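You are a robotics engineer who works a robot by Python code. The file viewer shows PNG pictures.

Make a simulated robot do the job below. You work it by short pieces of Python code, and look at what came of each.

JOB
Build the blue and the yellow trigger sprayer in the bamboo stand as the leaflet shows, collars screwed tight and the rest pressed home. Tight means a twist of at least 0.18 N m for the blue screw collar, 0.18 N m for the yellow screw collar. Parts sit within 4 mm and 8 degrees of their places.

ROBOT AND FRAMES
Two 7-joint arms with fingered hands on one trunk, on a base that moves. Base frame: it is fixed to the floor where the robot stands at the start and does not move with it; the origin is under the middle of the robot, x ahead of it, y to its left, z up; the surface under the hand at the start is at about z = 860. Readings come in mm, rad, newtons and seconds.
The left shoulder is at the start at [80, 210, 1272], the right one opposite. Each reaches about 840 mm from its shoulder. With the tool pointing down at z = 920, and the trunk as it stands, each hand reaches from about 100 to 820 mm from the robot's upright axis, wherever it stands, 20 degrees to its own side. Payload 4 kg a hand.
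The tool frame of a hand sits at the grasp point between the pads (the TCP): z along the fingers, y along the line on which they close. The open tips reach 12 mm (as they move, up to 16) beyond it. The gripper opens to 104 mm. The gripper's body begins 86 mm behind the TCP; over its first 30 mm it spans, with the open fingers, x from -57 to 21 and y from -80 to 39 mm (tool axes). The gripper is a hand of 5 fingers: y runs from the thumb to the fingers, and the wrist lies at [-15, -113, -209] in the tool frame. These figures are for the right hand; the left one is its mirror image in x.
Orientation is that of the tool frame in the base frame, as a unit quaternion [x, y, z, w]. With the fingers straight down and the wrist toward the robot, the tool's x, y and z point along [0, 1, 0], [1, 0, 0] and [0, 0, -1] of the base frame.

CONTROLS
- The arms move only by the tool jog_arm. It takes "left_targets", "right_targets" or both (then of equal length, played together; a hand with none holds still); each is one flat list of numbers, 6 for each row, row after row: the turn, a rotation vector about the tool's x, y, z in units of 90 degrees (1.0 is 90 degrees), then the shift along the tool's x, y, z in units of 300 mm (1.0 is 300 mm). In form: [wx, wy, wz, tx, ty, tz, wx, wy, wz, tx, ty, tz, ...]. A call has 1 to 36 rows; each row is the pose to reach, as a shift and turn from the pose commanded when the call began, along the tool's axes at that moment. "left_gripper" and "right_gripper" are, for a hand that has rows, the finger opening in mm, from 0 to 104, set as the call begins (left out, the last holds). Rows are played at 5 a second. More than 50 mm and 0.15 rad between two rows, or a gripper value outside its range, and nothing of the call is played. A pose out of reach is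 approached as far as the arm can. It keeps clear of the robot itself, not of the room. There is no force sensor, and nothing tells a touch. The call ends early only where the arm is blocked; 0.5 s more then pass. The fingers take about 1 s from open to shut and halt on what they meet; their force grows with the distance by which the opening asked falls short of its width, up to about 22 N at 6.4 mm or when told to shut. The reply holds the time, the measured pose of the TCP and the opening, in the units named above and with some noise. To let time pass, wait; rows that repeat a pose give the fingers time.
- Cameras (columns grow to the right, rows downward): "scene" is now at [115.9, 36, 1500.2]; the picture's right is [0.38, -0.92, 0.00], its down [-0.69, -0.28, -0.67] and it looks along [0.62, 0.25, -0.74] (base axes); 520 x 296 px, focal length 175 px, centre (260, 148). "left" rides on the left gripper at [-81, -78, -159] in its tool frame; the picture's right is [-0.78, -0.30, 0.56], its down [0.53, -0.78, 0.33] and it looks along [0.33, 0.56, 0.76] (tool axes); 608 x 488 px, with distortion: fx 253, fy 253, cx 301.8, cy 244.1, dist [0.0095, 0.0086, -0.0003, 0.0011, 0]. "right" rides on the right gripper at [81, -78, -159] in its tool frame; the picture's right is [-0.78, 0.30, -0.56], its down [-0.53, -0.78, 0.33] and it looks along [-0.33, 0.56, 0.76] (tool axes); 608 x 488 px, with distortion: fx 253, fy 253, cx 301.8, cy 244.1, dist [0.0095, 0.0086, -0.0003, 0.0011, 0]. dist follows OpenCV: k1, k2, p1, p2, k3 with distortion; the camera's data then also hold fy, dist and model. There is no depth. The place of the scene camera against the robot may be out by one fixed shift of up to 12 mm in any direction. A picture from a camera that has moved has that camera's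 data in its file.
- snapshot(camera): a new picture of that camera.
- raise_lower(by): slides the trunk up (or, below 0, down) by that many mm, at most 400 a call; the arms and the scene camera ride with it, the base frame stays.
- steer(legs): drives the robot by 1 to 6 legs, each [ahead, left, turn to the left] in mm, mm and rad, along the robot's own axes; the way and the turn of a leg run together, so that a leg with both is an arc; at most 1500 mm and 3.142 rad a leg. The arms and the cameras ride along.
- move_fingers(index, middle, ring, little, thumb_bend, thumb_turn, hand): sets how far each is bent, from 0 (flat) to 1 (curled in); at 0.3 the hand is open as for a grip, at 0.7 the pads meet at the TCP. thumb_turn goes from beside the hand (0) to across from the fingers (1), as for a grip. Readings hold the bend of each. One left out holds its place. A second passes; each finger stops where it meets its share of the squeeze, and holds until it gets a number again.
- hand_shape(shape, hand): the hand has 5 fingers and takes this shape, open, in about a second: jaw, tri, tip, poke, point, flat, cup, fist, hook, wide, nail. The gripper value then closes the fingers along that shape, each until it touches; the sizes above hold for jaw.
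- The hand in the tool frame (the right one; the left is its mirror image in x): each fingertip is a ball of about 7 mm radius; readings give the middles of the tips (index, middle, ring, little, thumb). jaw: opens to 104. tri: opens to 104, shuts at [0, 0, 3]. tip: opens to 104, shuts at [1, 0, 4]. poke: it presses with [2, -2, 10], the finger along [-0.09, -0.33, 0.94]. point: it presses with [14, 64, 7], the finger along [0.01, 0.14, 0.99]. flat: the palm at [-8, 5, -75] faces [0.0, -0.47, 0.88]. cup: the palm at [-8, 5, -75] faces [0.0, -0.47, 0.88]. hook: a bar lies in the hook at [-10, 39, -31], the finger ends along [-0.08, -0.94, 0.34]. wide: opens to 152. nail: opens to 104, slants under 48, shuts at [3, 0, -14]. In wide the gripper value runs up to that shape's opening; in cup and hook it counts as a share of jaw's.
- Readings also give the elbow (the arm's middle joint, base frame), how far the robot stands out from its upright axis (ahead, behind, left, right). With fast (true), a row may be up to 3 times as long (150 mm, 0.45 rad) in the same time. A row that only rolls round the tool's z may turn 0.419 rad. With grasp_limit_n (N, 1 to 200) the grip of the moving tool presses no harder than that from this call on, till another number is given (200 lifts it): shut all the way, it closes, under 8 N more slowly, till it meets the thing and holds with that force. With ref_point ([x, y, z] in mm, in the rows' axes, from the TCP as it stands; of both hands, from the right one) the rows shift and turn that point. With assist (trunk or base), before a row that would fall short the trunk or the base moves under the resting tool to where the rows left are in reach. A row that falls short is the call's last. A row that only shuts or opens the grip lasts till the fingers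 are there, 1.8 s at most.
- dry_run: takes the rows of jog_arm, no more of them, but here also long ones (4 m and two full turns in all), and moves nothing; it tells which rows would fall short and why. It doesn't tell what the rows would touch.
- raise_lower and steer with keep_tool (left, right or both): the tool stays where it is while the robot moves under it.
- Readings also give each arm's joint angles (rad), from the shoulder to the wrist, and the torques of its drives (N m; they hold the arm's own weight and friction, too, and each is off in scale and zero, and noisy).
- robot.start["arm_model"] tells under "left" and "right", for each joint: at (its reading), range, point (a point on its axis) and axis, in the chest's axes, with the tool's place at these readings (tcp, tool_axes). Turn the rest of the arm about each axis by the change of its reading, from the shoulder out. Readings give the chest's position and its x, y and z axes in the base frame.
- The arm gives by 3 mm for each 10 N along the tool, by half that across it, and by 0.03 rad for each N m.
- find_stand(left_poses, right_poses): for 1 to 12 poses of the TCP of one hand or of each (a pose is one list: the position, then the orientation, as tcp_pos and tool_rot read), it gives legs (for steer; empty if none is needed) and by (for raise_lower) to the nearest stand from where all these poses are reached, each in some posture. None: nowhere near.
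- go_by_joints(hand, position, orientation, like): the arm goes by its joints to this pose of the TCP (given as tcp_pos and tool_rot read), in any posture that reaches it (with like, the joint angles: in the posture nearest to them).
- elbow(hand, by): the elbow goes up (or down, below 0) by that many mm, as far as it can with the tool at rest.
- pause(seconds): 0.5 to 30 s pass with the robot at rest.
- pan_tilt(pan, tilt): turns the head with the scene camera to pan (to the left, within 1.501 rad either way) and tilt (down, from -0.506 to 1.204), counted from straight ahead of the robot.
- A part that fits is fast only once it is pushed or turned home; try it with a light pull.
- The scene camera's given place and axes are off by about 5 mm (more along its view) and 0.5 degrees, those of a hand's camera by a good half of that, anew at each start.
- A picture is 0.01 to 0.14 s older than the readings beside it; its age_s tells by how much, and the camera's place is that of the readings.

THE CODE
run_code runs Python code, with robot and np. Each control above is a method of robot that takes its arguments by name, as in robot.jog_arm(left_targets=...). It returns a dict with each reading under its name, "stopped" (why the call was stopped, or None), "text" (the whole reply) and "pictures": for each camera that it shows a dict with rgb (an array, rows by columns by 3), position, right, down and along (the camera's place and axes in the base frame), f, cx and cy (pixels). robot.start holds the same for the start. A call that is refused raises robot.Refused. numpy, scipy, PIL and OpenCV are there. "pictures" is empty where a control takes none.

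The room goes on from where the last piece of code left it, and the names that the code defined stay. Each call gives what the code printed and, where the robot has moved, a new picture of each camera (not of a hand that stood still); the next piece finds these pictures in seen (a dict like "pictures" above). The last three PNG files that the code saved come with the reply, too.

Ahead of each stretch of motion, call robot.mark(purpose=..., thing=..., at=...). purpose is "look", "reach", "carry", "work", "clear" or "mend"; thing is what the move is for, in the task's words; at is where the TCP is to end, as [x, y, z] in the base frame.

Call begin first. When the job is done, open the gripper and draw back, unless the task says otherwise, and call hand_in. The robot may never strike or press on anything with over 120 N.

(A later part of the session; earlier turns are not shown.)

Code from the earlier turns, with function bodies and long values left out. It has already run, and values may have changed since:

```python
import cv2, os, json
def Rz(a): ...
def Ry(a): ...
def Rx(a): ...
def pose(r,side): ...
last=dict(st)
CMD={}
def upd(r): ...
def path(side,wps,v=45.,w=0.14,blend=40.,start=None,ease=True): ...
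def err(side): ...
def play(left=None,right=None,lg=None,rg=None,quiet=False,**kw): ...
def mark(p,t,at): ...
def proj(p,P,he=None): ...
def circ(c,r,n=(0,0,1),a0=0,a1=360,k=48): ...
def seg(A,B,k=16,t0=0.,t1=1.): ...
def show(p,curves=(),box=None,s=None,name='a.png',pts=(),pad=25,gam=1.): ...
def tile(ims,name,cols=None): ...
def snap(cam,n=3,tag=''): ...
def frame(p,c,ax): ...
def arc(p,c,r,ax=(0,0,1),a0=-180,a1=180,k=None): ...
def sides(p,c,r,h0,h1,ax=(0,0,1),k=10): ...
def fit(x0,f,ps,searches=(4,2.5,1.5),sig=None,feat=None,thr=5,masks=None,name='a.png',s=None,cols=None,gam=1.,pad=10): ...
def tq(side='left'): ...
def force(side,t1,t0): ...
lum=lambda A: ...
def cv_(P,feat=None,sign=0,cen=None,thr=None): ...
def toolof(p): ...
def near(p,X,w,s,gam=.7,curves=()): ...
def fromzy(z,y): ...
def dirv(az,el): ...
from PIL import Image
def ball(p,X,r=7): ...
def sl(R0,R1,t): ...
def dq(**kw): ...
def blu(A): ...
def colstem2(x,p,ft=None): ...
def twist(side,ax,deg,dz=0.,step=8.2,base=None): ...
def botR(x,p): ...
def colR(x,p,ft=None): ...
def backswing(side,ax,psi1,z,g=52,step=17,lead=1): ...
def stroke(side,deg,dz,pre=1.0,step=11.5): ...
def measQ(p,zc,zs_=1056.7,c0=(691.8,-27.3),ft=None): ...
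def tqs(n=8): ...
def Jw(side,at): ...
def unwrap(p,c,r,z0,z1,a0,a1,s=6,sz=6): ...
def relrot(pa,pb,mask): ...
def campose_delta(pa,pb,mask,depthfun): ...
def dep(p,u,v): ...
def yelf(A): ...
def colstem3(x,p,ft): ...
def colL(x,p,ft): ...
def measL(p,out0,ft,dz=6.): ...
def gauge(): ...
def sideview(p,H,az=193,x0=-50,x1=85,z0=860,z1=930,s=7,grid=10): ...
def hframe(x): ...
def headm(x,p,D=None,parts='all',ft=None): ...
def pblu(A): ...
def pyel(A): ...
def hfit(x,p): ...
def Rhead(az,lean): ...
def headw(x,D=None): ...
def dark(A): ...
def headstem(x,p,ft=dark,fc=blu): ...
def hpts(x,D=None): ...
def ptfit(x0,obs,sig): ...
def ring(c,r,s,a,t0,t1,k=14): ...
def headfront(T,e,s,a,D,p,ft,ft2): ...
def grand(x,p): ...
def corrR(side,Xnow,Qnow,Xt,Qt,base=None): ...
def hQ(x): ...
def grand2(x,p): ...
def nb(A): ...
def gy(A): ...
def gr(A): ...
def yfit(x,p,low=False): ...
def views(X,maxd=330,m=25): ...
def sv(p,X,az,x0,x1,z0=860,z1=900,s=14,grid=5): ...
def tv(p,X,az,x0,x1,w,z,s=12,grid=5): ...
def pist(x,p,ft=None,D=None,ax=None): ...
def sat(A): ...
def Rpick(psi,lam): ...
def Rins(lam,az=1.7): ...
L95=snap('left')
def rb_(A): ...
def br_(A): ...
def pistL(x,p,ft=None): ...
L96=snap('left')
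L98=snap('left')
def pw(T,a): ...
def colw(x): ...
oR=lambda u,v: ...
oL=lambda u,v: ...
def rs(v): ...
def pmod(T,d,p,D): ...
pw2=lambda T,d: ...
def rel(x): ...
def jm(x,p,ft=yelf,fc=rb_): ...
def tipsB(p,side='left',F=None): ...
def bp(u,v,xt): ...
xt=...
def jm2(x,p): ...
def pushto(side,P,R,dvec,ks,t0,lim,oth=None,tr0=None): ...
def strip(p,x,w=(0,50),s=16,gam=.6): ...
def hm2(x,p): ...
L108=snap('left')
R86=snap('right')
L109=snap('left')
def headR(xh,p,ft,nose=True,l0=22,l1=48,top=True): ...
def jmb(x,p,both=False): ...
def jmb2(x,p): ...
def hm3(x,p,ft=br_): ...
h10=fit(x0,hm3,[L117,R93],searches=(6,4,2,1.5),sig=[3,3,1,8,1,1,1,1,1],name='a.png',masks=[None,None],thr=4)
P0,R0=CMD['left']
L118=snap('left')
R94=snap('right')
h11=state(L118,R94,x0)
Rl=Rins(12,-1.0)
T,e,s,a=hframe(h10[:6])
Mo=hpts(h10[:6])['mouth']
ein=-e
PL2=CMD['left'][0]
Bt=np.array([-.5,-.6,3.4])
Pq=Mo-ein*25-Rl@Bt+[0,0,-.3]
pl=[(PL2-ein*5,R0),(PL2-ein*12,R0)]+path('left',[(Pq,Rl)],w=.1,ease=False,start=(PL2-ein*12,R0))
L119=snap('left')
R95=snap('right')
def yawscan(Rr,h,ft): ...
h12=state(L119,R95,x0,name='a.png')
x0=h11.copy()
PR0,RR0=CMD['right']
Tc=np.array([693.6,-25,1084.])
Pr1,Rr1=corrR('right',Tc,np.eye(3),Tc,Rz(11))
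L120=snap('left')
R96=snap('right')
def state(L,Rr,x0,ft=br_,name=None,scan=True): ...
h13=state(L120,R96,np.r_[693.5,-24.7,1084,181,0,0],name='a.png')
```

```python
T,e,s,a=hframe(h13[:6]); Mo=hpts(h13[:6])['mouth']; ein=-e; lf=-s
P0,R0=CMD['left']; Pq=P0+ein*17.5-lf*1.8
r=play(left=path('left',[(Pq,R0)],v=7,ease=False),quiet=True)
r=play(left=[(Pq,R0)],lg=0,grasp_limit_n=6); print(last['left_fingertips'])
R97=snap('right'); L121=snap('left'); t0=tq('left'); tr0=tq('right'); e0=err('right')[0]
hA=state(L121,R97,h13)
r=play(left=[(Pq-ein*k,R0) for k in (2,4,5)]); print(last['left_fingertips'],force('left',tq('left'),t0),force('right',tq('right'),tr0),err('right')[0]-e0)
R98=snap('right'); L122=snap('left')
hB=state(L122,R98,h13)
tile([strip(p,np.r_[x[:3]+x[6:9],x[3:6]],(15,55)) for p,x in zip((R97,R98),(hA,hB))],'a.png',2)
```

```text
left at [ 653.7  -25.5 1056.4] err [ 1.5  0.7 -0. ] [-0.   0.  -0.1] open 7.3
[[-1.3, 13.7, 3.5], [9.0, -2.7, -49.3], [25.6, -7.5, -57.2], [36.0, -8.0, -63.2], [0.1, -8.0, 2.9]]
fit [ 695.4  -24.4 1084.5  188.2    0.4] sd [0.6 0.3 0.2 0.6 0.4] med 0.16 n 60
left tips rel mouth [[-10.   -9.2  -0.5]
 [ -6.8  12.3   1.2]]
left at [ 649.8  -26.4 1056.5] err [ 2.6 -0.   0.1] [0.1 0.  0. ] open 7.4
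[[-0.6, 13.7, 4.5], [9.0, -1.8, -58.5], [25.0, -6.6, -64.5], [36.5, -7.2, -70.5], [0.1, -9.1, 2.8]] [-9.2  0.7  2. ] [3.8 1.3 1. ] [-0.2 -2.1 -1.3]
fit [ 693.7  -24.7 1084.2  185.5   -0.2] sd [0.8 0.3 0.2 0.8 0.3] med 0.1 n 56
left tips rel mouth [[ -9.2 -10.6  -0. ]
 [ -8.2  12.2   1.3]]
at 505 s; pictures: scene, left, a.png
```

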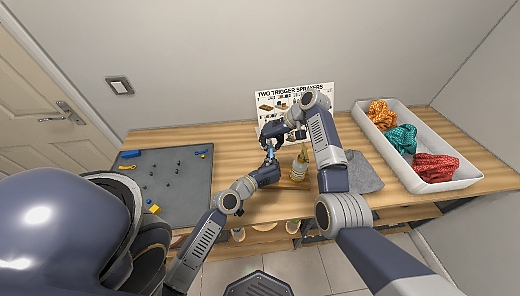

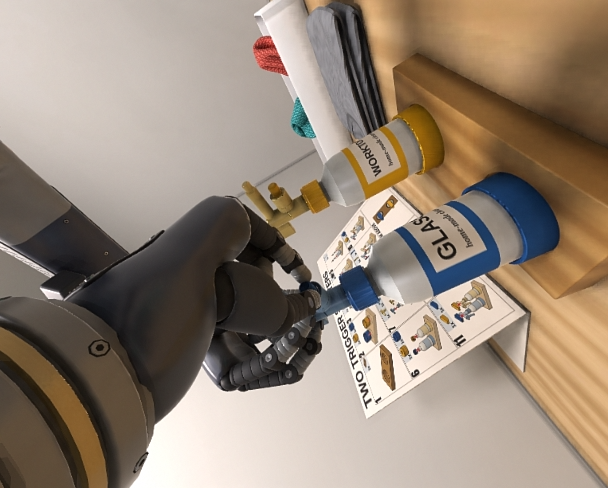

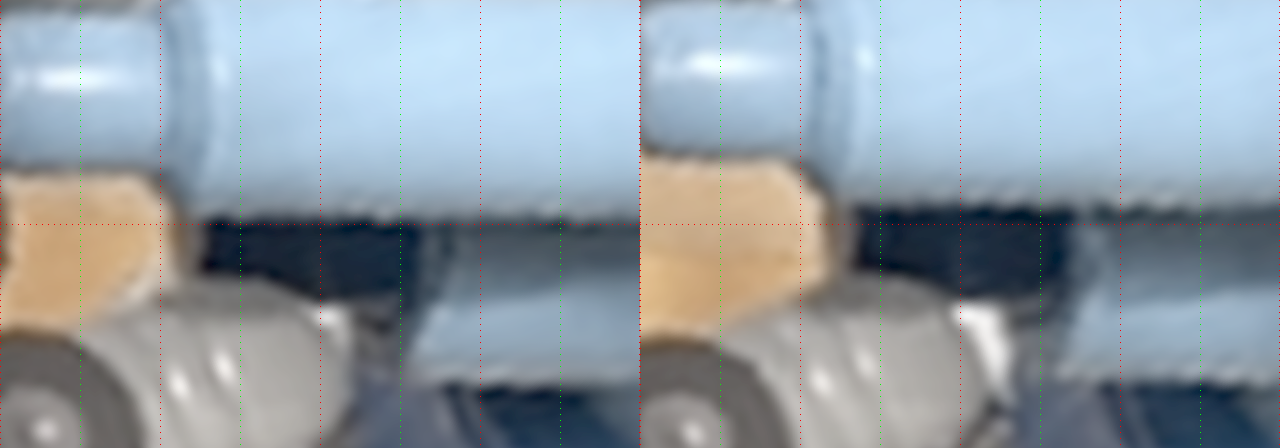

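```python
Xt=np.array([811.5,366,872.])
TD=dict(ro=11.,ri=7.,t=6.5,w=6.5,sb=36.5,ang=24.,Lb=30.,tl=6.)
def tframe(x):
    "ring back-face centre O, u (to the tip), n (front/up face), v"
    Q=Rz(x[3])@Ry(x[4])@Rx(x[5]); return np.array(x[:3],float),Q[:,0],Q[:,1],Q[:,2]
def tpts(O,u,v,n,D=None):
    D=D or TD; b=u*np.cos(np.radians(D['ang']))+n*np.sin(np.radians(D['ang'])); m=np.cross(b,v)
    K=O+u*D['sb']+n*D['t']/2
    return K,b,m
def twire(O,u,v,n,D=None):
    D=D or TD; K,b,m=tpts(O,u,v,n,D); h=D['tl']/2; o=[circ(O+n*D['t'],D['ro'],n),circ(O+n*D['t'],D['ri'],n),circ(O,D['ro'],n)]
    for sg_ in (1,-1):
        for hh in (h,-h):
            o.append(np.array([O+u*9+n*(D['t']/2+hh),K+n*hh-u*hh*np.tan(np.radians(D['ang']/2)),K+b*D['Lb']+m*hh])+sg_*D['w']*v)
    for hh in (h,-h): o.append(np.array([K+b*D['Lb']+m*hh+D['w']*v,K+b*D['Lb']+m*hh-D['w']*v]))
    return o
xt0=[808,364,865.5,-70,0,0]
tile([show(p,twire(*tframe(xt0)),name=None,s=s_,pad=8,gam=.7) for p,s_ in ((L95,7),(L96,6),(L98,6),(L108,11),(L109,11),(R86,12))],'a.png',3)
```

```text
at 505 s; pictures: none, as the robot has not moved
```

View /workdir/runs/start0/a.png

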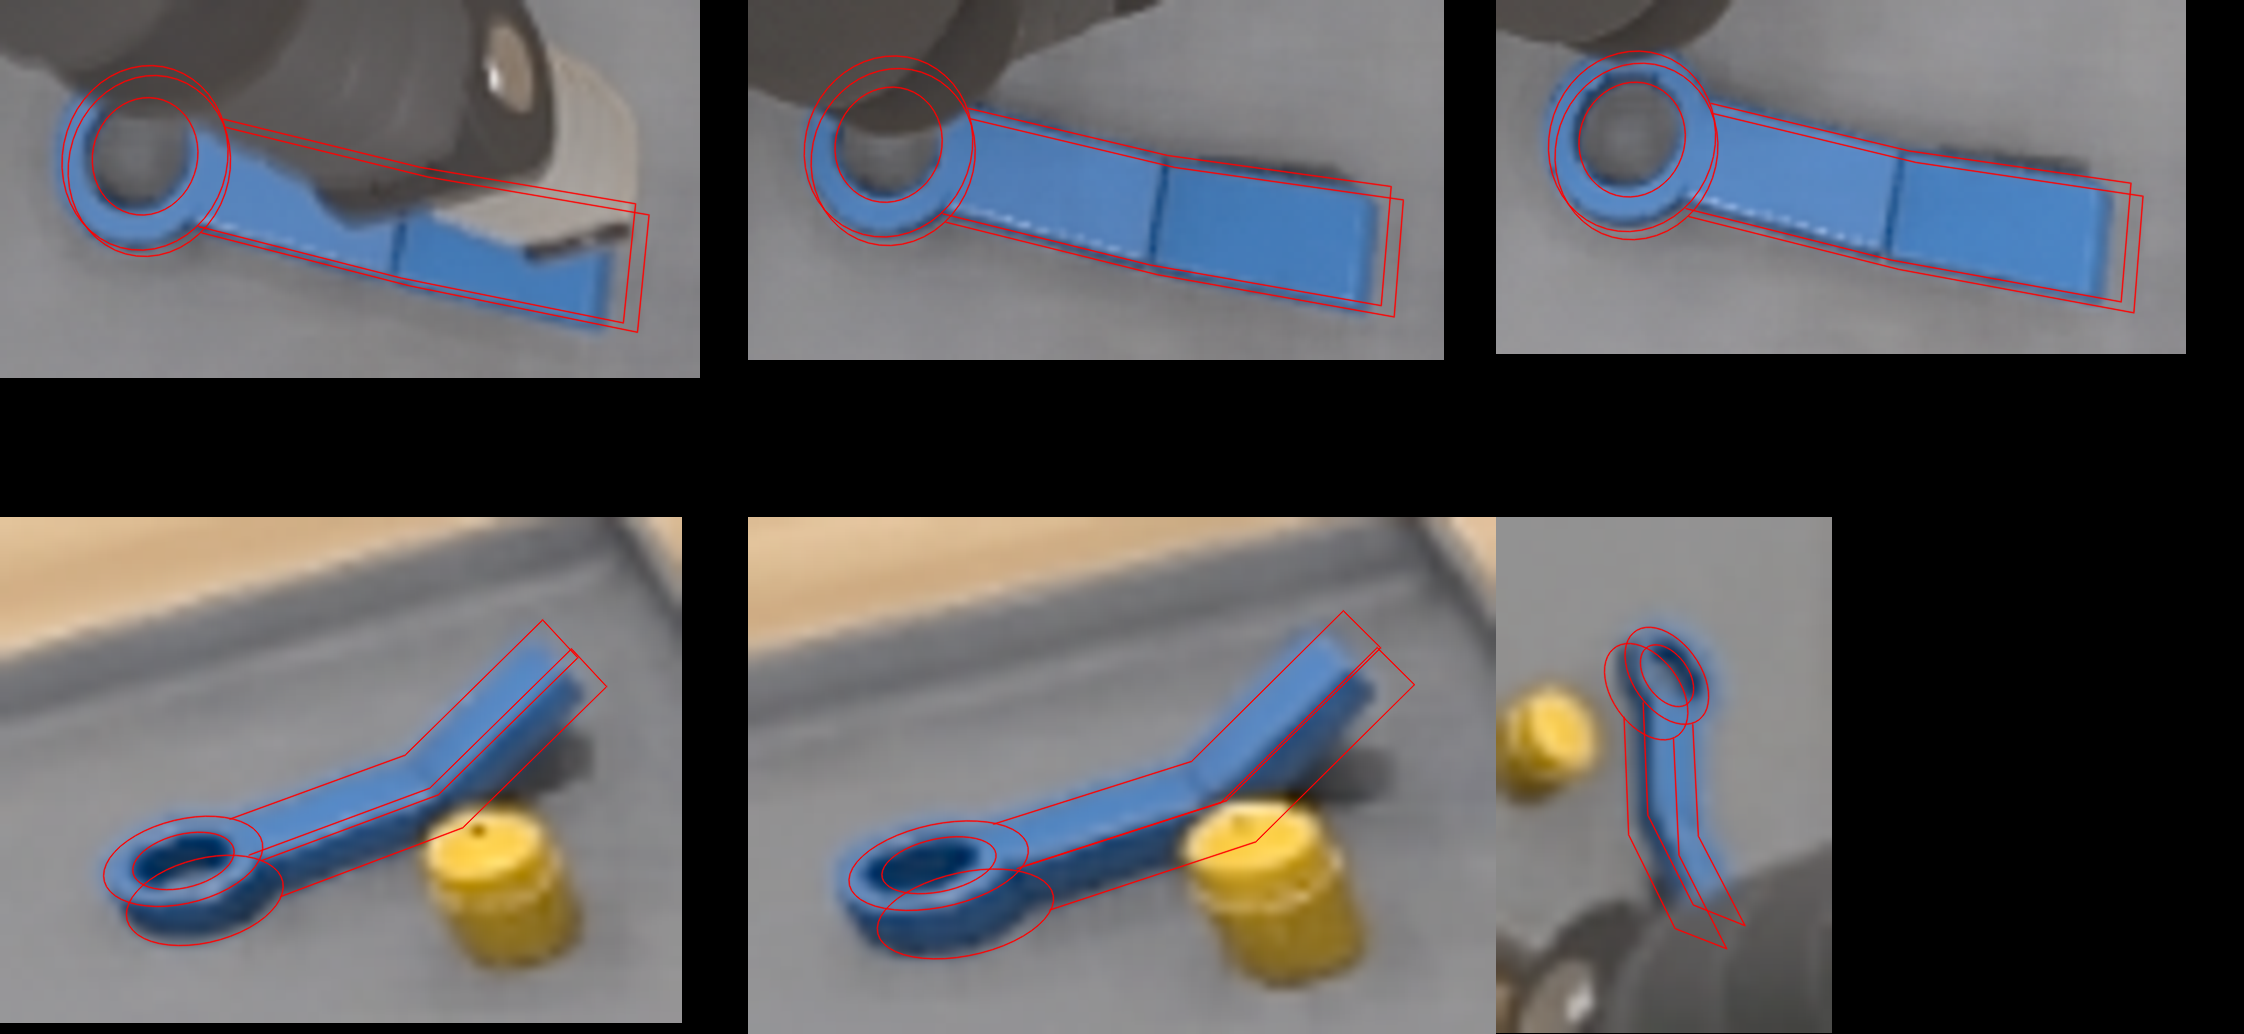

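```python
KT=['ro','ri','t','w','sb','ang','Lb','tl']
def tsil(O,u,v,n,p,D,ft,inner=True,s0=13,parts='rsbe',sgn=-1):
    "silhouette edges of the trigger seen from p"
    K,b,m=tpts(O,u,v,n,D); h=D['tl']/2; c=p['position']; o=[]; up_=1 if (c-O)@n>0 else -1
    if 'r' in parts:
        Cn=O+n*D['t']*(up_>0); Cf=O+n*D['t']*(up_<0); a,b_,_,_=frame(p,O,n)
        for C,sel in ((Cn,-1),(Cf,1)):
            t=np.radians(np.arange(45,316,8.)); W=np.outer(np.cos(t),u)+np.outer(np.sin(t),v); k=(W@a)*sel>.15
            for run in np.split(np.where(k)[0],np.where(np.diff(np.where(k)[0])>1)[0]+1):
                if len(run)>2: o.append(cv_(C+D['ro']*W[run],ft,sgn,O+n*3))
        if inner:
            o.append(cv_(arc(p,Cn,D['ri'],n,a0=-75,a1=75),ft,-sgn,O+n*3))
    for key,(A,B,nn) in (('s',(O+n*D['t']/2+u*s0,K-u*2,n)),('b',(K+b*3,K+b*(D['Lb']-2),m))):
        if key not in parts: continue
        ax=(B-A)/np.linalg.norm(B-A); mid=(A+B)/2; w_=np.cross(ax,c-mid); w_/=np.linalg.norm(w_)
        cs=[sv_*D['w']*v+sh*h*nn for sv_ in (1,-1) for sh in (1,-1)]
        for q in (max(cs,key=lambda q:q@w_),min(cs,key=lambda q:q@w_)): o.append(cv_(seg(A+q,B+q,12),ft,sgn,mid))
    if 'e' in parts:
        E=K+b*D['Lb']; w_=np.cross(v,c-E); w_*=np.sign(w_@b); q=max((h*m,-h*m),key=lambda q:q@w_)
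        o.append(cv_(seg(E+q-v*(D['w']-1.5),E+q+v*(D['w']-1.5),7),ft,sgn,K))
    return o
def tall(x,p):
    D=dict(zip(KT,x[3:11])); o={L108['id']:x[11:13],L109['id']:x[13:15],L96['id']:x[15:17]}.get(p['id'],np.zeros(2))
    O,u,v,n=tframe([x[0]+o[0],x[1]+o[1],865.5,x[2],0,0]); far=p['id'] in(L108['id'],L109['id'])
    return tsil(O,u,v,n,p,D,br_,inner=not far,parts='sbe' if p is L96 else 'rsbe')
x0=[807.8,365,-70,11,7,6.5,6.5,36,24,27,6,0,1,0,2.5,0,0]
xt=fit(x0,tall,[L98,L96,L108,L109],searches=(2.5,1.5,1.2),sig=[3,3,3,.7,.7,.7,.7,2,4,3,1,3,3,3,3,2,2],masks=[None]*4,thr=3,name='a.png',gam=.8)
print(dict(zip(KT,np.round(xt[3:11],2))))
```

```text
Traceback (most recent call last):
  File "code261", line 27, in <module>
    xt=fit(x0,tall,[L98,L96,L108,L109],searches=(2.5,1.5,1.2),sig=[3,3,3,.7,.7,.7,.7,2,4,3,1,3,3,3,3,2,2],masks=[None]*4,thr=3,name='a.png',gam=.8)
  File "code26", line 30, in fit
    so=least_squares(rs,x,loss='cauchy',f_scale=.35 if sr<2.6 else .8,x_scale=np.minimum(sig,1));x=so.x
  File "code26", line 28, in rs
    r=[((proj(p,c[ok])-E[ok])*N[ok]).sum(1) for p,ob in zip(ps,obs) for c,(E,N,ok) in zip(f(v,p),ob) if ok.any()]
                ~^^^^
IndexError: boolean index did not match indexed array along axis 0; size of axis is 21 but size of corresponding boolean axis is 20
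at 505 s; pictures: none, as the robot has not moved
```

```python
KC={}
def tsil(O,u,v,n,p,D,ft,inner=True,s0=13,parts='rsbe',sgn=-1):
    "silhouette edges of the trigger seen from p"
    K,b,m=tpts(O,u,v,n,D); h=D['tl']/2; c=p['position']; o=[]; up_=1 if (c-O)@n>0 else -1
    if 'r' in parts:
        Cn=O+n*D['t']*(up_>0); Cf=O+n*D['t']*(up_<0); a,b_,_,_=frame(p,O,n)
        for C,sel in ((Cn,-1),(Cf,1)):
            t=np.radians(np.arange(45,316,8.)); W=np.outer(np.cos(t),u)+np.outer(np.sin(t),v); k=KC.setdefault((p['id'],sel),(W@a)*sel>.15)
            for run in np.split(np.where(k)[0],np.where(np.diff(np.where(k)[0])>1)[0]+1):
                if len(run)>2: o.append(cv_(C+D['ro']*W[run],ft,sgn,O+n*3))
        if inner:
            o.append(cv_(arc(p,Cn,D['ri'],n,a0=-75,a1=75),ft,-sgn,O+n*3))
    for key,(A,B,nn) in (('s',(O+n*D['t']/2+u*s0,K-u*2,n)),('b',(K+b*3,K+b*(D['Lb']-2),m))):
        if key not in parts: continue
        ax=(B-A)/np.linalg.norm(B-A); mid=(A+B)/2; w_=np.cross(ax,c-mid); w_/=np.linalg.norm(w_)
        cs=[sv_*D['w']*v+sh*h*nn for sv_ in (1,-1) for sh in (1,-1)]
        for q in (max(cs,key=lambda q:q@w_),min(cs,key=lambda q:q@w_)): o.append(cv_(seg(A+q,B+q,12),ft,sgn,mid))
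    if 'e' in parts:
        E=K+b*D['Lb']; w_=np.cross(v,c-E); w_*=np.sign(w_@b); q=max((h*m,-h*m),key=lambda q:q@w_)
        o.append(cv_(seg(E+q-v*(D['w']-1.5),E+q+v*(D['w']-1.5),7),ft,sgn,K))
    return o
xt=fit(x0,tall,[L98,L96,L108,L109],searches=(2.5,1.5,1.2),sig=[3,3,3,.7,.7,.7,.7,2,4,3,1,3,3,3,3,2,2],masks=[None]*4,thr=3,name='a.png',gam=.8)
print(dict(zip(KT,np.round(xt[3:11],2))))
```

```text
fit [808.7 365.4 -71.3  10.7   7.2   6.5   6.1  36.5  25.6  27.5   5.3   0.5  -0.9   1.    0.9  -0.1  -0.9] sd [0.1 0.2 0.2 0.2 0.2 0.4 0.1 1.1 1.5 1.  0.4 0.5 0.5 0.6 0.4 0.2 0.3] med 0.09 n 250
{'ro': np.float64(10.68), 'ri': np.float64(7.17), 't': np.float64(6.54), 'w': np.float64(6.06), 'sb': np.float64(36.52), 'ang': np.float64(25.6), 'Lb': np.float64(27.46), 'tl': np.float64(5.33)}
at 505 s; pictures: a.png
```

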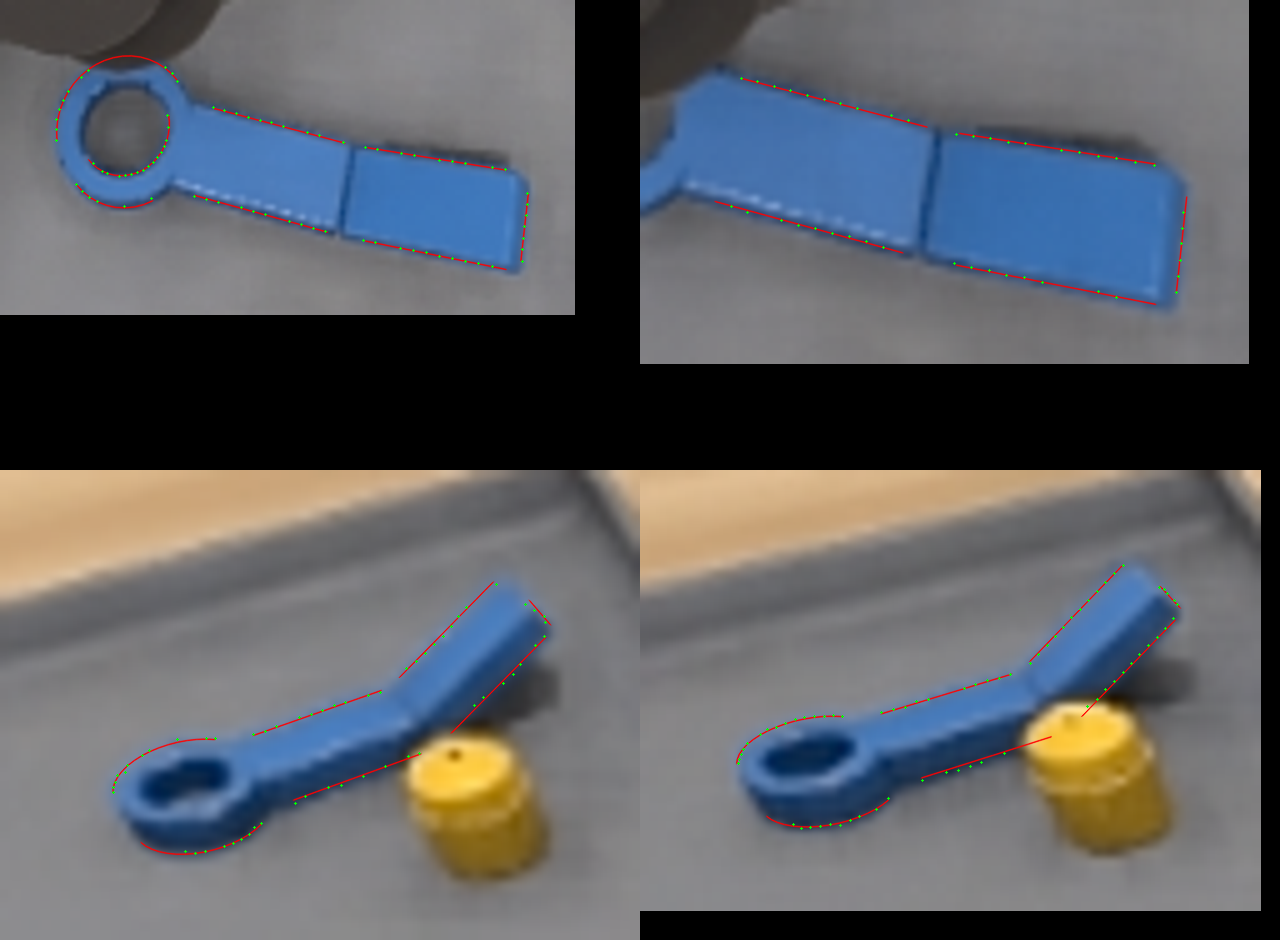

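```python
TD=dict(ro=10.7,ri=7.1,t=6.5,w=6.1,sb=36.5,ang=25.6,Lb=27.5,tl=5.6)
def nozz(x,p,ft=rb_):
    c=np.array([x[0],x[1],865.5]); m=c+[0,0,8]
    return [cv_(q,ft,-1,m) for q in sides(p,c,x[2],1,11,k=8)]+[cv_(arc(p,c+[0,0,.5],x[2]-.3,a0=-75,a1=75),ft,-1,m),cv_(arc(p,c+[0,0,x[4]],x[3],a0=110,a1=250),ft,-1,m)]
def nzall(x,p):
    o={L108['id']:xt[11:13],L109['id']:xt[13:15],L96['id']:xt[15:17]}.get(p['id'],np.zeros(2))
    return nozz([x[0]+o[0],x[1]+o[1],*x[2:]],p)
xn=fit([784.5,319,8.75,7.6,16.5],nzall,[L98,L96,L108,L109],searches=(4,2,1.2),sig=[4,4,.7,.7,1.5],masks=[None]*4,thr=3,name='a.png',gam=.8)
O,u,v,n=tframe([808.7,365,865.5,-71.3,0,0]); K,b,m=tpts(O,u,v,n)
Rt=fromzy(-m,dirv(-71.3+90,0)); print(np.round(Rt,2),np.round(Rpick(18.7,25.6),2))
G=K+b*16+m*.7; Pg=G-Rt@np.array([.4,-.3,3.4]); print(G,Pg)
for q,r_ in (((0,-18,2.5),8.5),((0,-22,-8),9),((0,-27,-20),10)):
    W=Pg+Rt@np.array(q); dxy=np.linalg.norm(W[:2]-xn[:2]); print(W,round(np.hypot(max(dxy-8.5,0),max(W[2]-882,0))-r_,1))
Rf=Rins(25.6,1.7)
pl=path('left',[(CMD['left'][0]-ein*40,None),((640,130,1040),sl(CMD['left'][1],Rt,.5)),(Pg+[-10,-10,70],Rt),(Pg,Rt)])
print(len(pl),dq(left=pl))
```

```text
fit [784.7 320.6   8.9   8.7  14.2] sd [0.2 0.2 0.2 0.2 0.4] med 0.18 n 114
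[[-0.3  0.9  0.1]
 [ 0.8  0.3 -0.4]
 [-0.4  0.  -0.9]] [[-0.3  0.9  0.1]
 [ 0.8  0.3 -0.4]
 [-0.4  0.  -0.9]]
[824.9 317.  876.3] [824.9 318.2 879.5]
[808.2 311.4 877.3] 8.2
[802.9 314.4 886.7] 2.8
[796.5 317.7 897.6] 6.0
21 every row is in reach
at 505 s; pictures: scene, a.png
```

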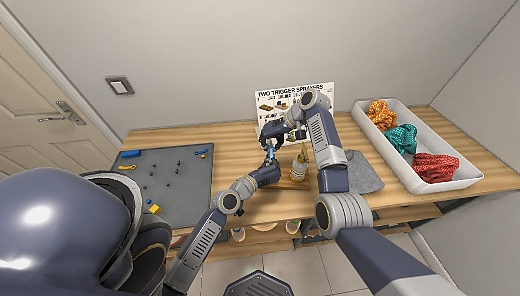

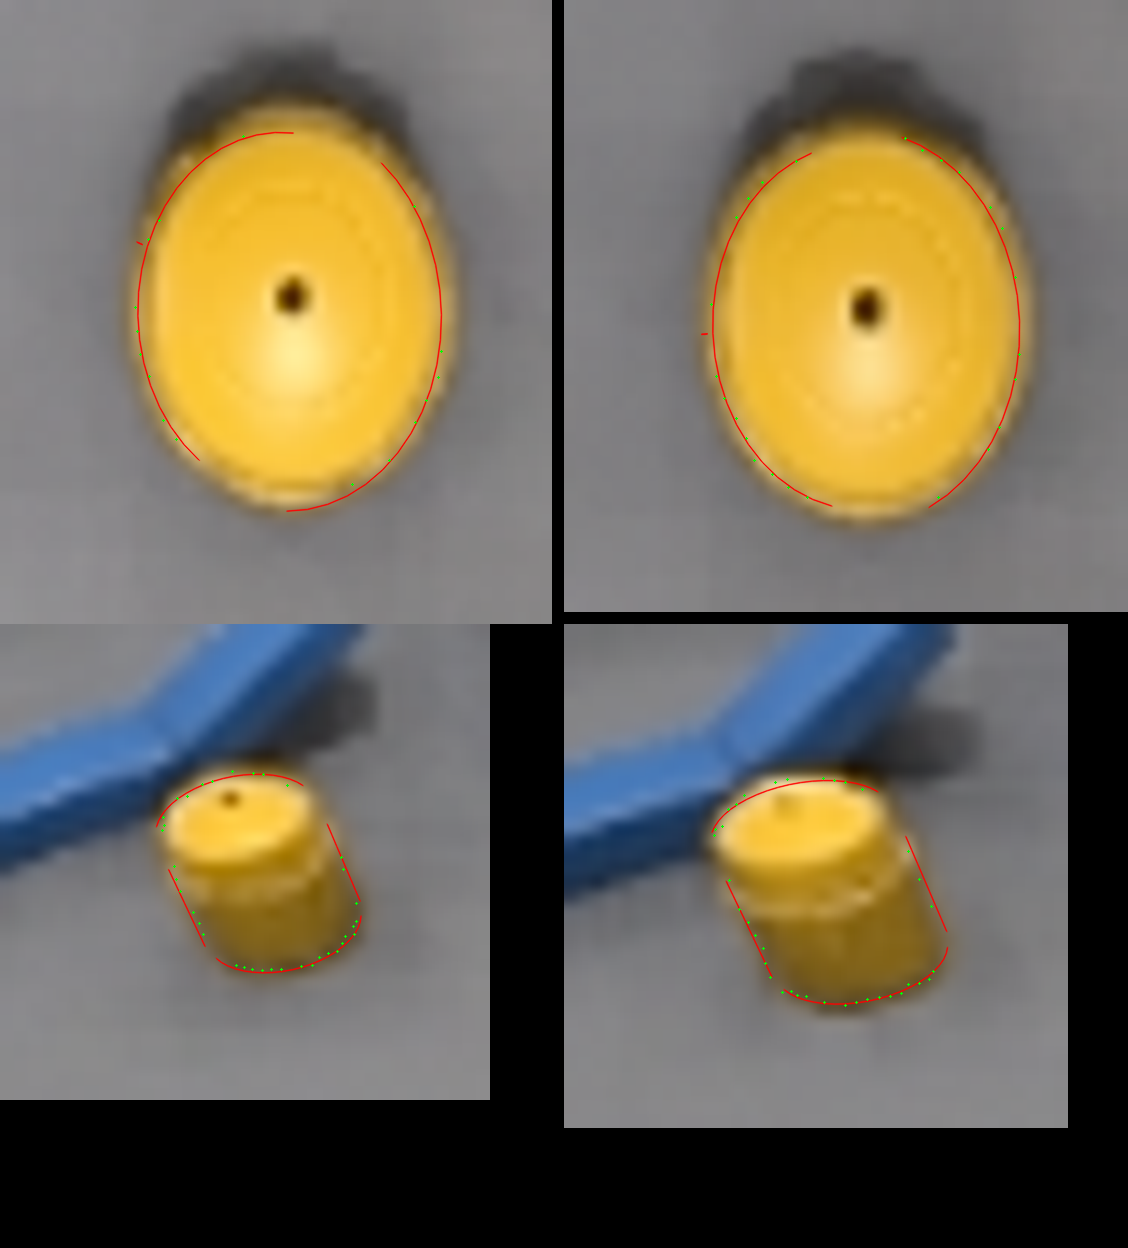

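```python
P0,R0=CMD['left']
mark('clear','blue piston',P0-ein*40)
r=play(left=[(P0,R0)]+[(P0-ein*k,R0) for k in (5,18,35)],lg=20,quiet=True)
mark('reach','blue trigger',Pg)
pl=path('left',[((600,60,1050),sl(R0,Rt,.25)),((720,220,1000),sl(R0,Rt,.8)),(Pg+[0,0,45],Rt,35)])
t=dq(left=pl); print(len(pl),t); assert t=='every row is in reach'
r=play(left=pl)
r=upd(robot.hand_shape(shape='tri',hand='left'))
L123=snap('left'); R99=snap('right')
KC.clear()
f1=lambda x,p:tsil(*tframe([x[0],x[1],865.5,x[2],0,0]),p,TD,br_)
xt2=fit([808.7,365,-71.3],f1,[L123],searches=(3,1.5,1.2),sig=[3,3,3],masks=[None],thr=3,name='a.png',gam=.8,pad=30)
```

```text
20 every row is in reach
left at [822.8 319.7 924.4] err [-2.1  1.5 -0.1] [-0.2  0.1 -0.3] open 20.6
fit [808.9 365.4 -71.7] sd [0.8 0.4 1. ] med 0.13 n 20
at 514 s; pictures: scene, left, a.png
```

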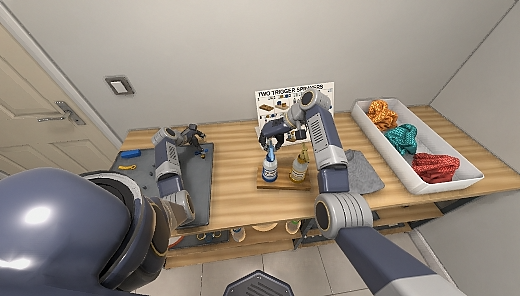

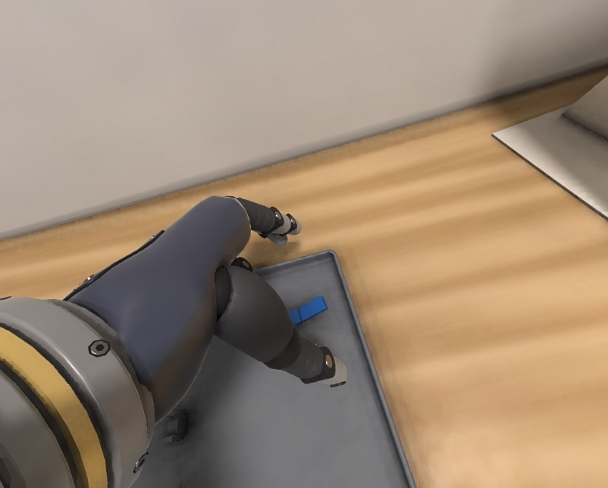

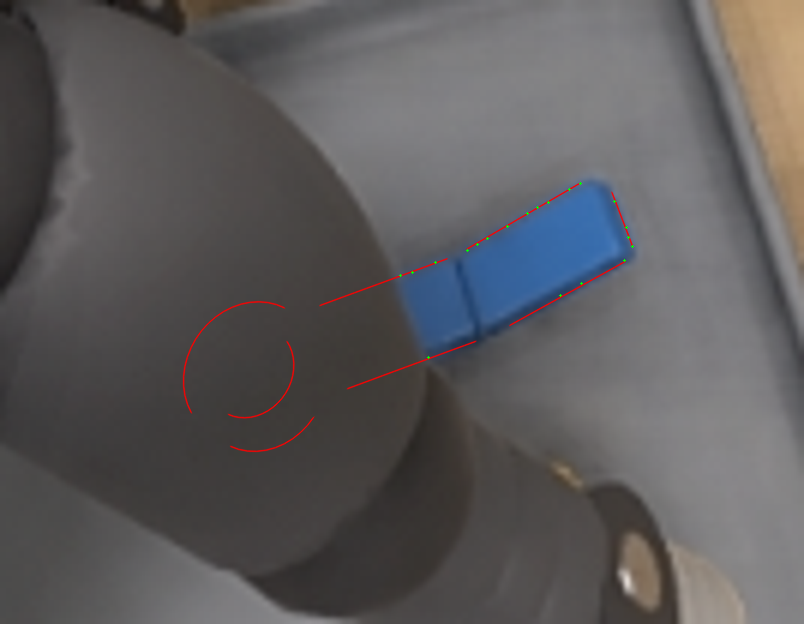

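```python
O,u,v,n=tframe([*xt2[:2],865.5,-71.5,0,0]); K,b,m=tpts(O,u,v,n)
Rt=fromzy(-m,dirv(-71.5+90,0)); G=K+b*16+m*.6; Pg=G-Rt@np.array([.4,-.3,3.4])
P0=CMD['left'][0]; cor=np.array([1.3,-.9,0])
pl=[(P0+(Pg+cor+[0,0,25]-P0)*t,Rt) for t in (.1,.3,.55,.8,1)]+[(Pg+cor+[0,0,z],Rt) for z in (18,11,6,2,0)]
r=play(left=pl,lg=20)
L124=snap('left'); F=tipsB(L124); print(last['left_fingertips']); print('tips (along, across, above mid) ',((F-K)@np.c_[b,v,m])[[0,1,4]],'z',F[[0,1,4],2])
P,R=pose(last,'left'); F2=P+np.array(last['left_fingertips'])@R.T; print(((F2-K)@np.c_[b,v,m])[[0,1,4]])
show(L124,twire(O,u,v,n)+[ball(L124,f) for f in F[[0,1,4]]],pad=15,name='a.png',gam=.7)
R100=snap('right'); near_=near(R100,G,30,14); Image.fromarray(near_).save('b.png')
```

```text
left at [827.5 318.2 881.2] err [1.3 0.6 1.8] [ 0.1 -0.1  0. ] open 19.5
[[-9.8, 16.4, 3.8], [8.4, 17.2, 4.0], [24.7, -6.9, -55.4], [35.7, -7.7, -62.1], [0.1, -18.0, 2.7]]
tips (along, across, above mid)  [[ 28.2  18.    1.4]
 [ 10.   18.8   1.3]
 [ 18.3 -16.4   2.5]] z [882.2 874.2 878.9]
[[ 28.   19.1   1.3]
 [  9.8  19.9   1.2]
 [ 18.  -15.3   2.4]]
a.png box (218, 242, 337, 349) scale 8
at 518 s; pictures: scene, left, a.png, b.png
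```

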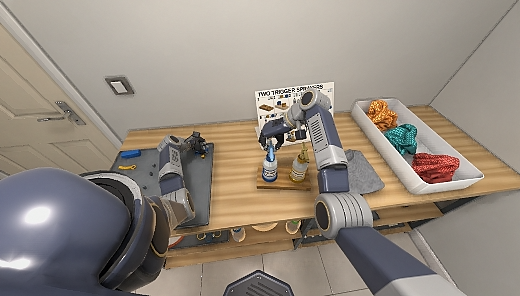

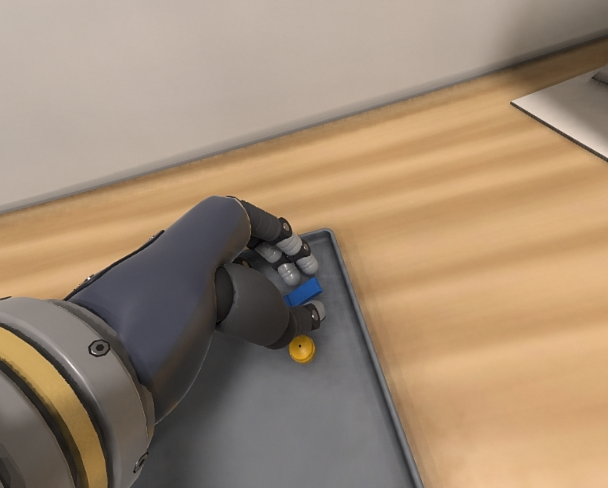

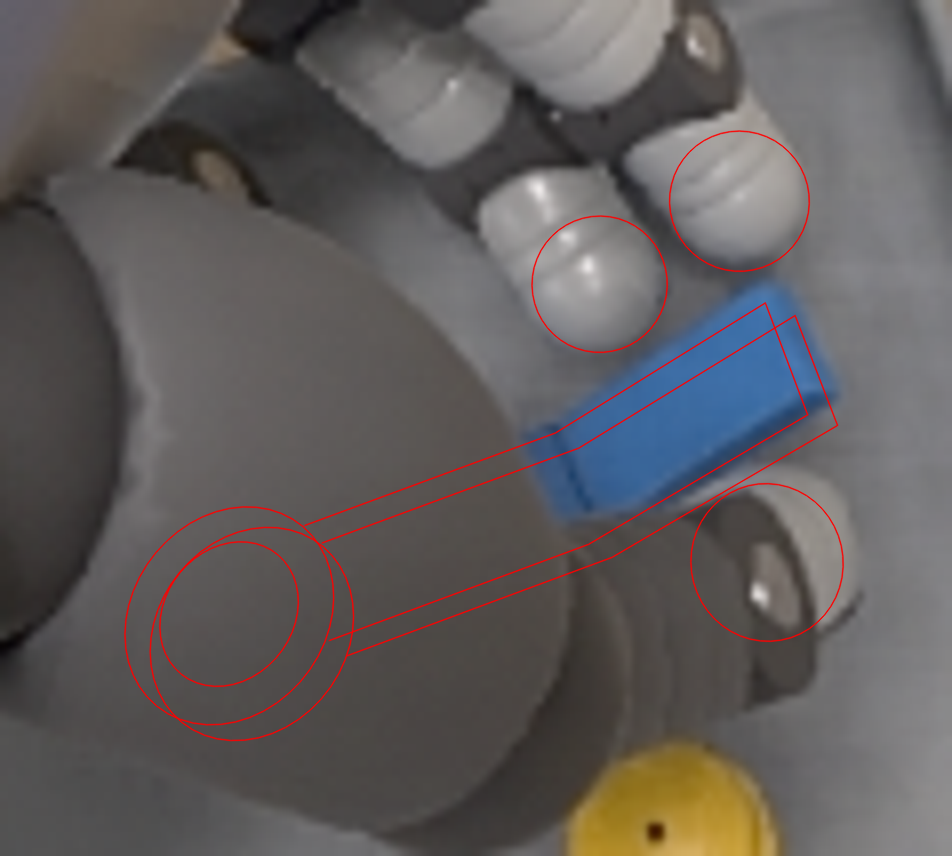

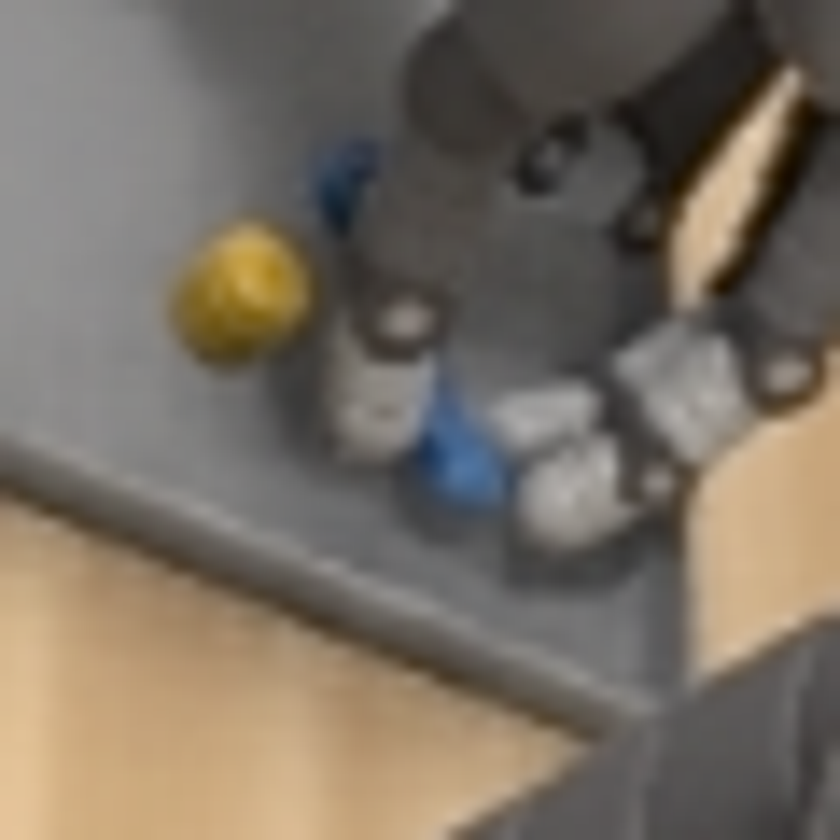

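```python
def bentonly(x,p,ft=br_):
    O,u,v,n=tframe([x[0],x[1],865.5,x[2],0,0]); K,b,m=tpts(O,u,v,n)
    o=tsil(O,u,v,n,p,TD,ft,parts='be'); kk=K+n*2.8-u*.64
    return o+[cv_(seg(kk-v*5,kk+v*5,8)-u*.5,lum,1,kk+u*3),cv_(seg(kk-v*5,kk+v*5,8)+u*.5,lum,1,kk-u*3)]
xt3=fit(xt2+[1.5,0,0],bentonly,[L124],searches=(3,1.5,1.2),sig=[3,3,.5],masks=[None],thr=3,name='a.png',gam=.8,pad=20)
O,u,v,n=tframe([*xt3[:2],865.5,xt3[2],0,0]); K,b,m=tpts(O,u,v,n)
print(((F-K)@np.c_[b,v,m])[[0,1,4]])
```

```text
fit [809.6 365.  -70.1] sd [1.6 0.6 2. ] med 0.18 n 25
[[ 28.   16.1   1.5]
 [  9.8  17.3   1.4]
 [ 17.3 -18.1   3. ]]
at 518 s; pictures: a.png
```

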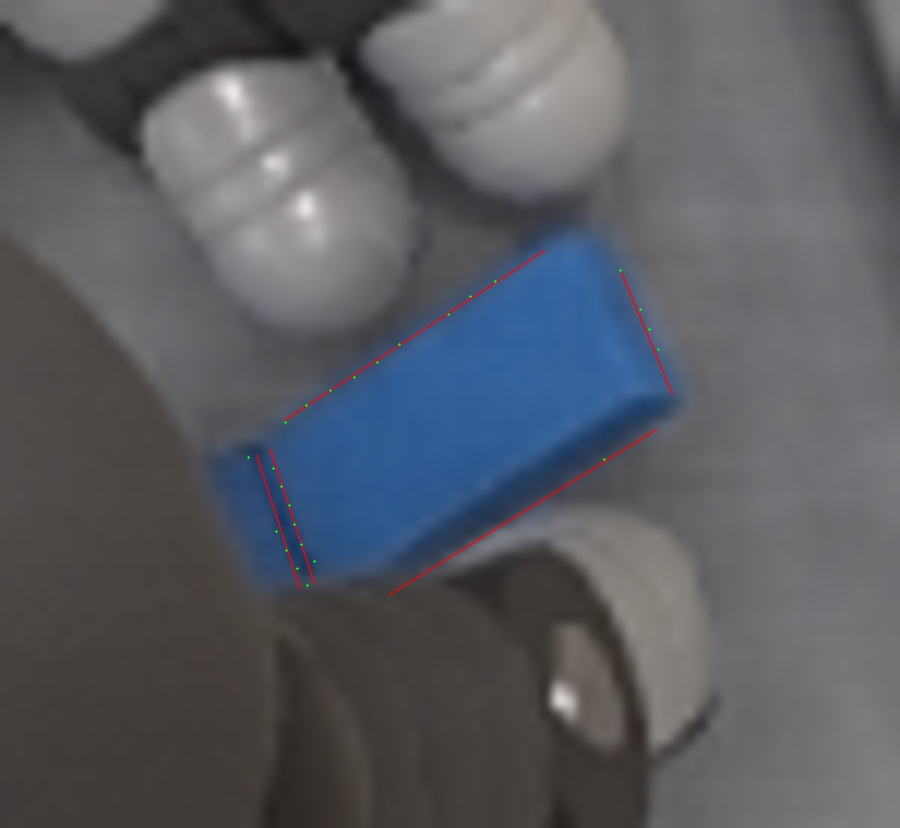

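```python
P0,R0=CMD['left']; Rt2=R0@Rx(-3)
Pg2=P0-b*3.2-m*.9+v*.5
r=play(left=[(Pg2,Rt2)])
L125=snap('left'); print(((tipsB(L125)-K)@np.c_[b,v,m])[[0,1,4]])
r=play(left=[(Pg2,Rt2)],lg=0,grasp_limit_n=7); print(last['left_fingertips'])
L126=snap('left')
mark('carry','blue trigger',(625,-27,1028))
r=play(left=[(Pg2+[0,0,z],Rt2) for z in (3,10,20,28)]); print(last['left_fingertips'])
L127=snap('left'); R101=snap('right')
u0=proj(L126,K+b*10)[0]; box=tuple(np.r_[u0-35,u0+35].astype(int))
tile([show(p,box=box,s=8,name=None,gam=.7) for p in (L125,L126,L127)]+[near(R101,K+[0,0,28],28,10)],'a.png',2)
```

```text
left at [826.4 319.2 880.5] err [ 0.6 -0.9  3.3] [ 0.1 -0.2 -0.2] open 19.5
[[ 26.6  16.6   1.9]
 [  9.   16.8   1.7]
 [ 15.7 -17.5   1.5]]
left at [826.7 320.7 878.5] err [0.9 0.6 1.3] [ 0.1 -0.2 -0.2] open 9.1
[[-8.6, 10.0, 3.9], [7.7, 10.8, 3.2], [25.2, -7.0, -59.7], [36.1, -7.7, -66.1], [0.9, -10.1, 1.4]]
left at [825.1 319.1 904.5] err [-0.7 -1.  -0.7] [ 0.   0.1 -0.2] open 8.1
[[-9.3, 9.4, 3.7], [9.5, 9.8, 2.9], [25.0, -4.9, -63.8], [37.0, -6.6, -69.2], [-0.2, -11.2, 3.4]]
at 521 s; pictures: scene, left, a.png
```

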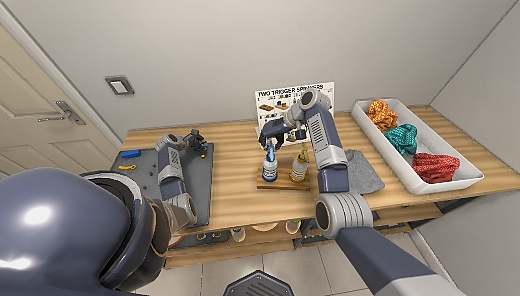

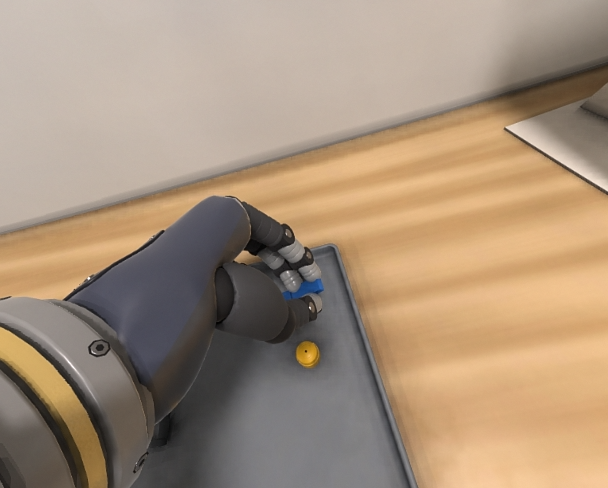

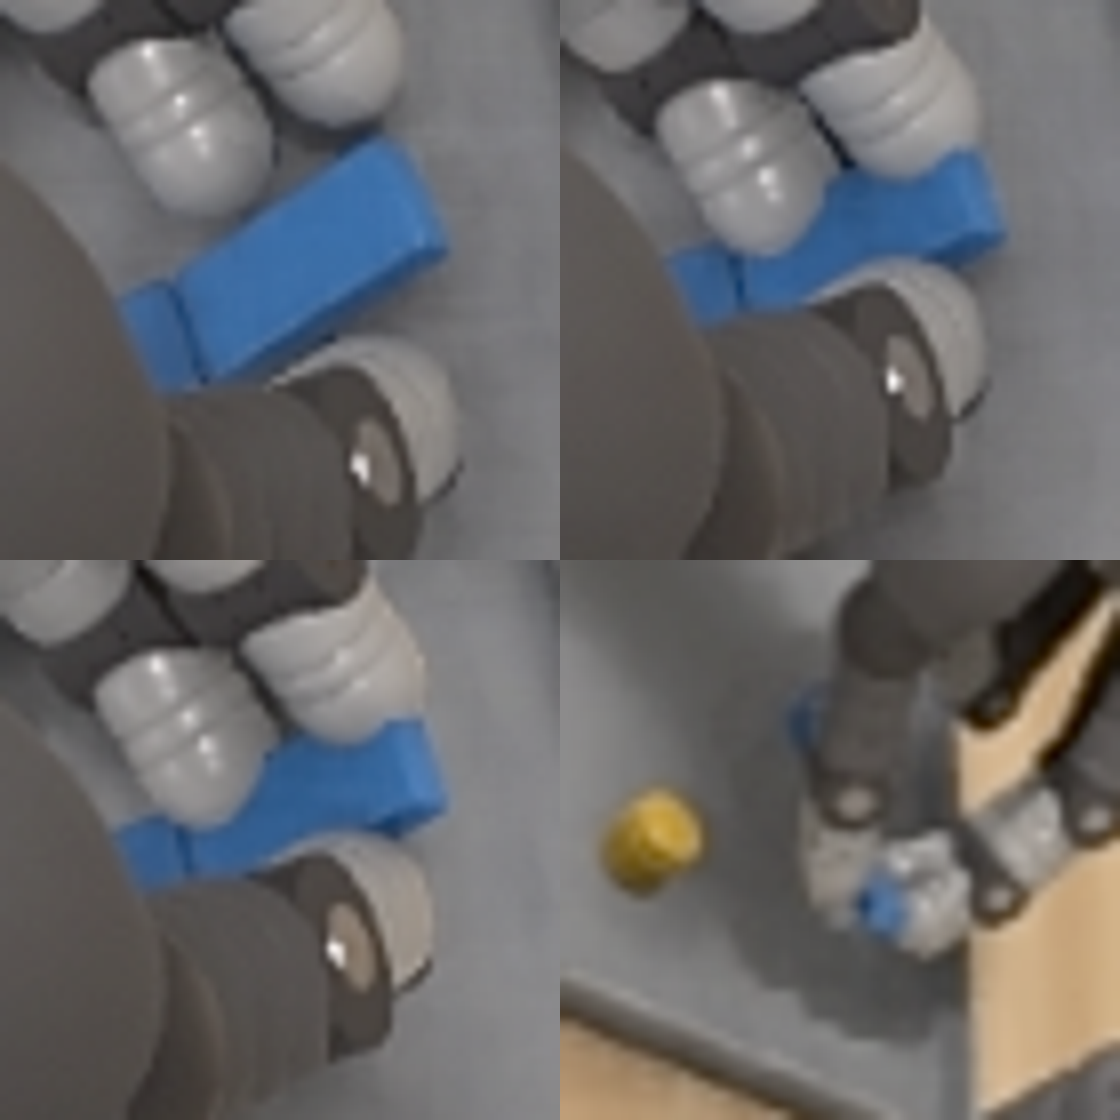

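```python
def bent6(x,p,ft=br_):
    O,u,v,n=tframe(x); K,b,m=tpts(O,u,v,n); kk=K+n*2.8-u*.64; E=K+b*TD['Lb']
    return [cv_(seg(kk-v*5,kk+v*2,8)-u*.5,lum,1,kk+u*3),cv_(seg(kk-v*5,kk+v*2,8)+u*.5,lum,1,kk-u*3)]
P6,R6=toolof(L126); P7,R7=toolof(L127)
Q0=np.c_[u,v,n]; Ot=R6.T@(O+v*0-P6); Qt=R6.T@Q0
tile([show(L126,twire(O,u,v,n),box=box,s=9,name=None,gam=.7),show(L127,twire(P7+R7@Ot,*(R7@Qt).T),box=box,s=9,name=None,gam=.7),near(R101,K+[0,0,28],28,11,curves=twire(P7+R7@Ot,*(R7@Qt).T))],'a.png',3)
print(Ot,Qt)
```

```text
[48.5 -1.4 -8.1] [[-0.9  0.  -0.4]
 [ 0.   1.   0. ]
 [ 0.4  0.  -0.9]]
at 521 s; pictures: a.png
```

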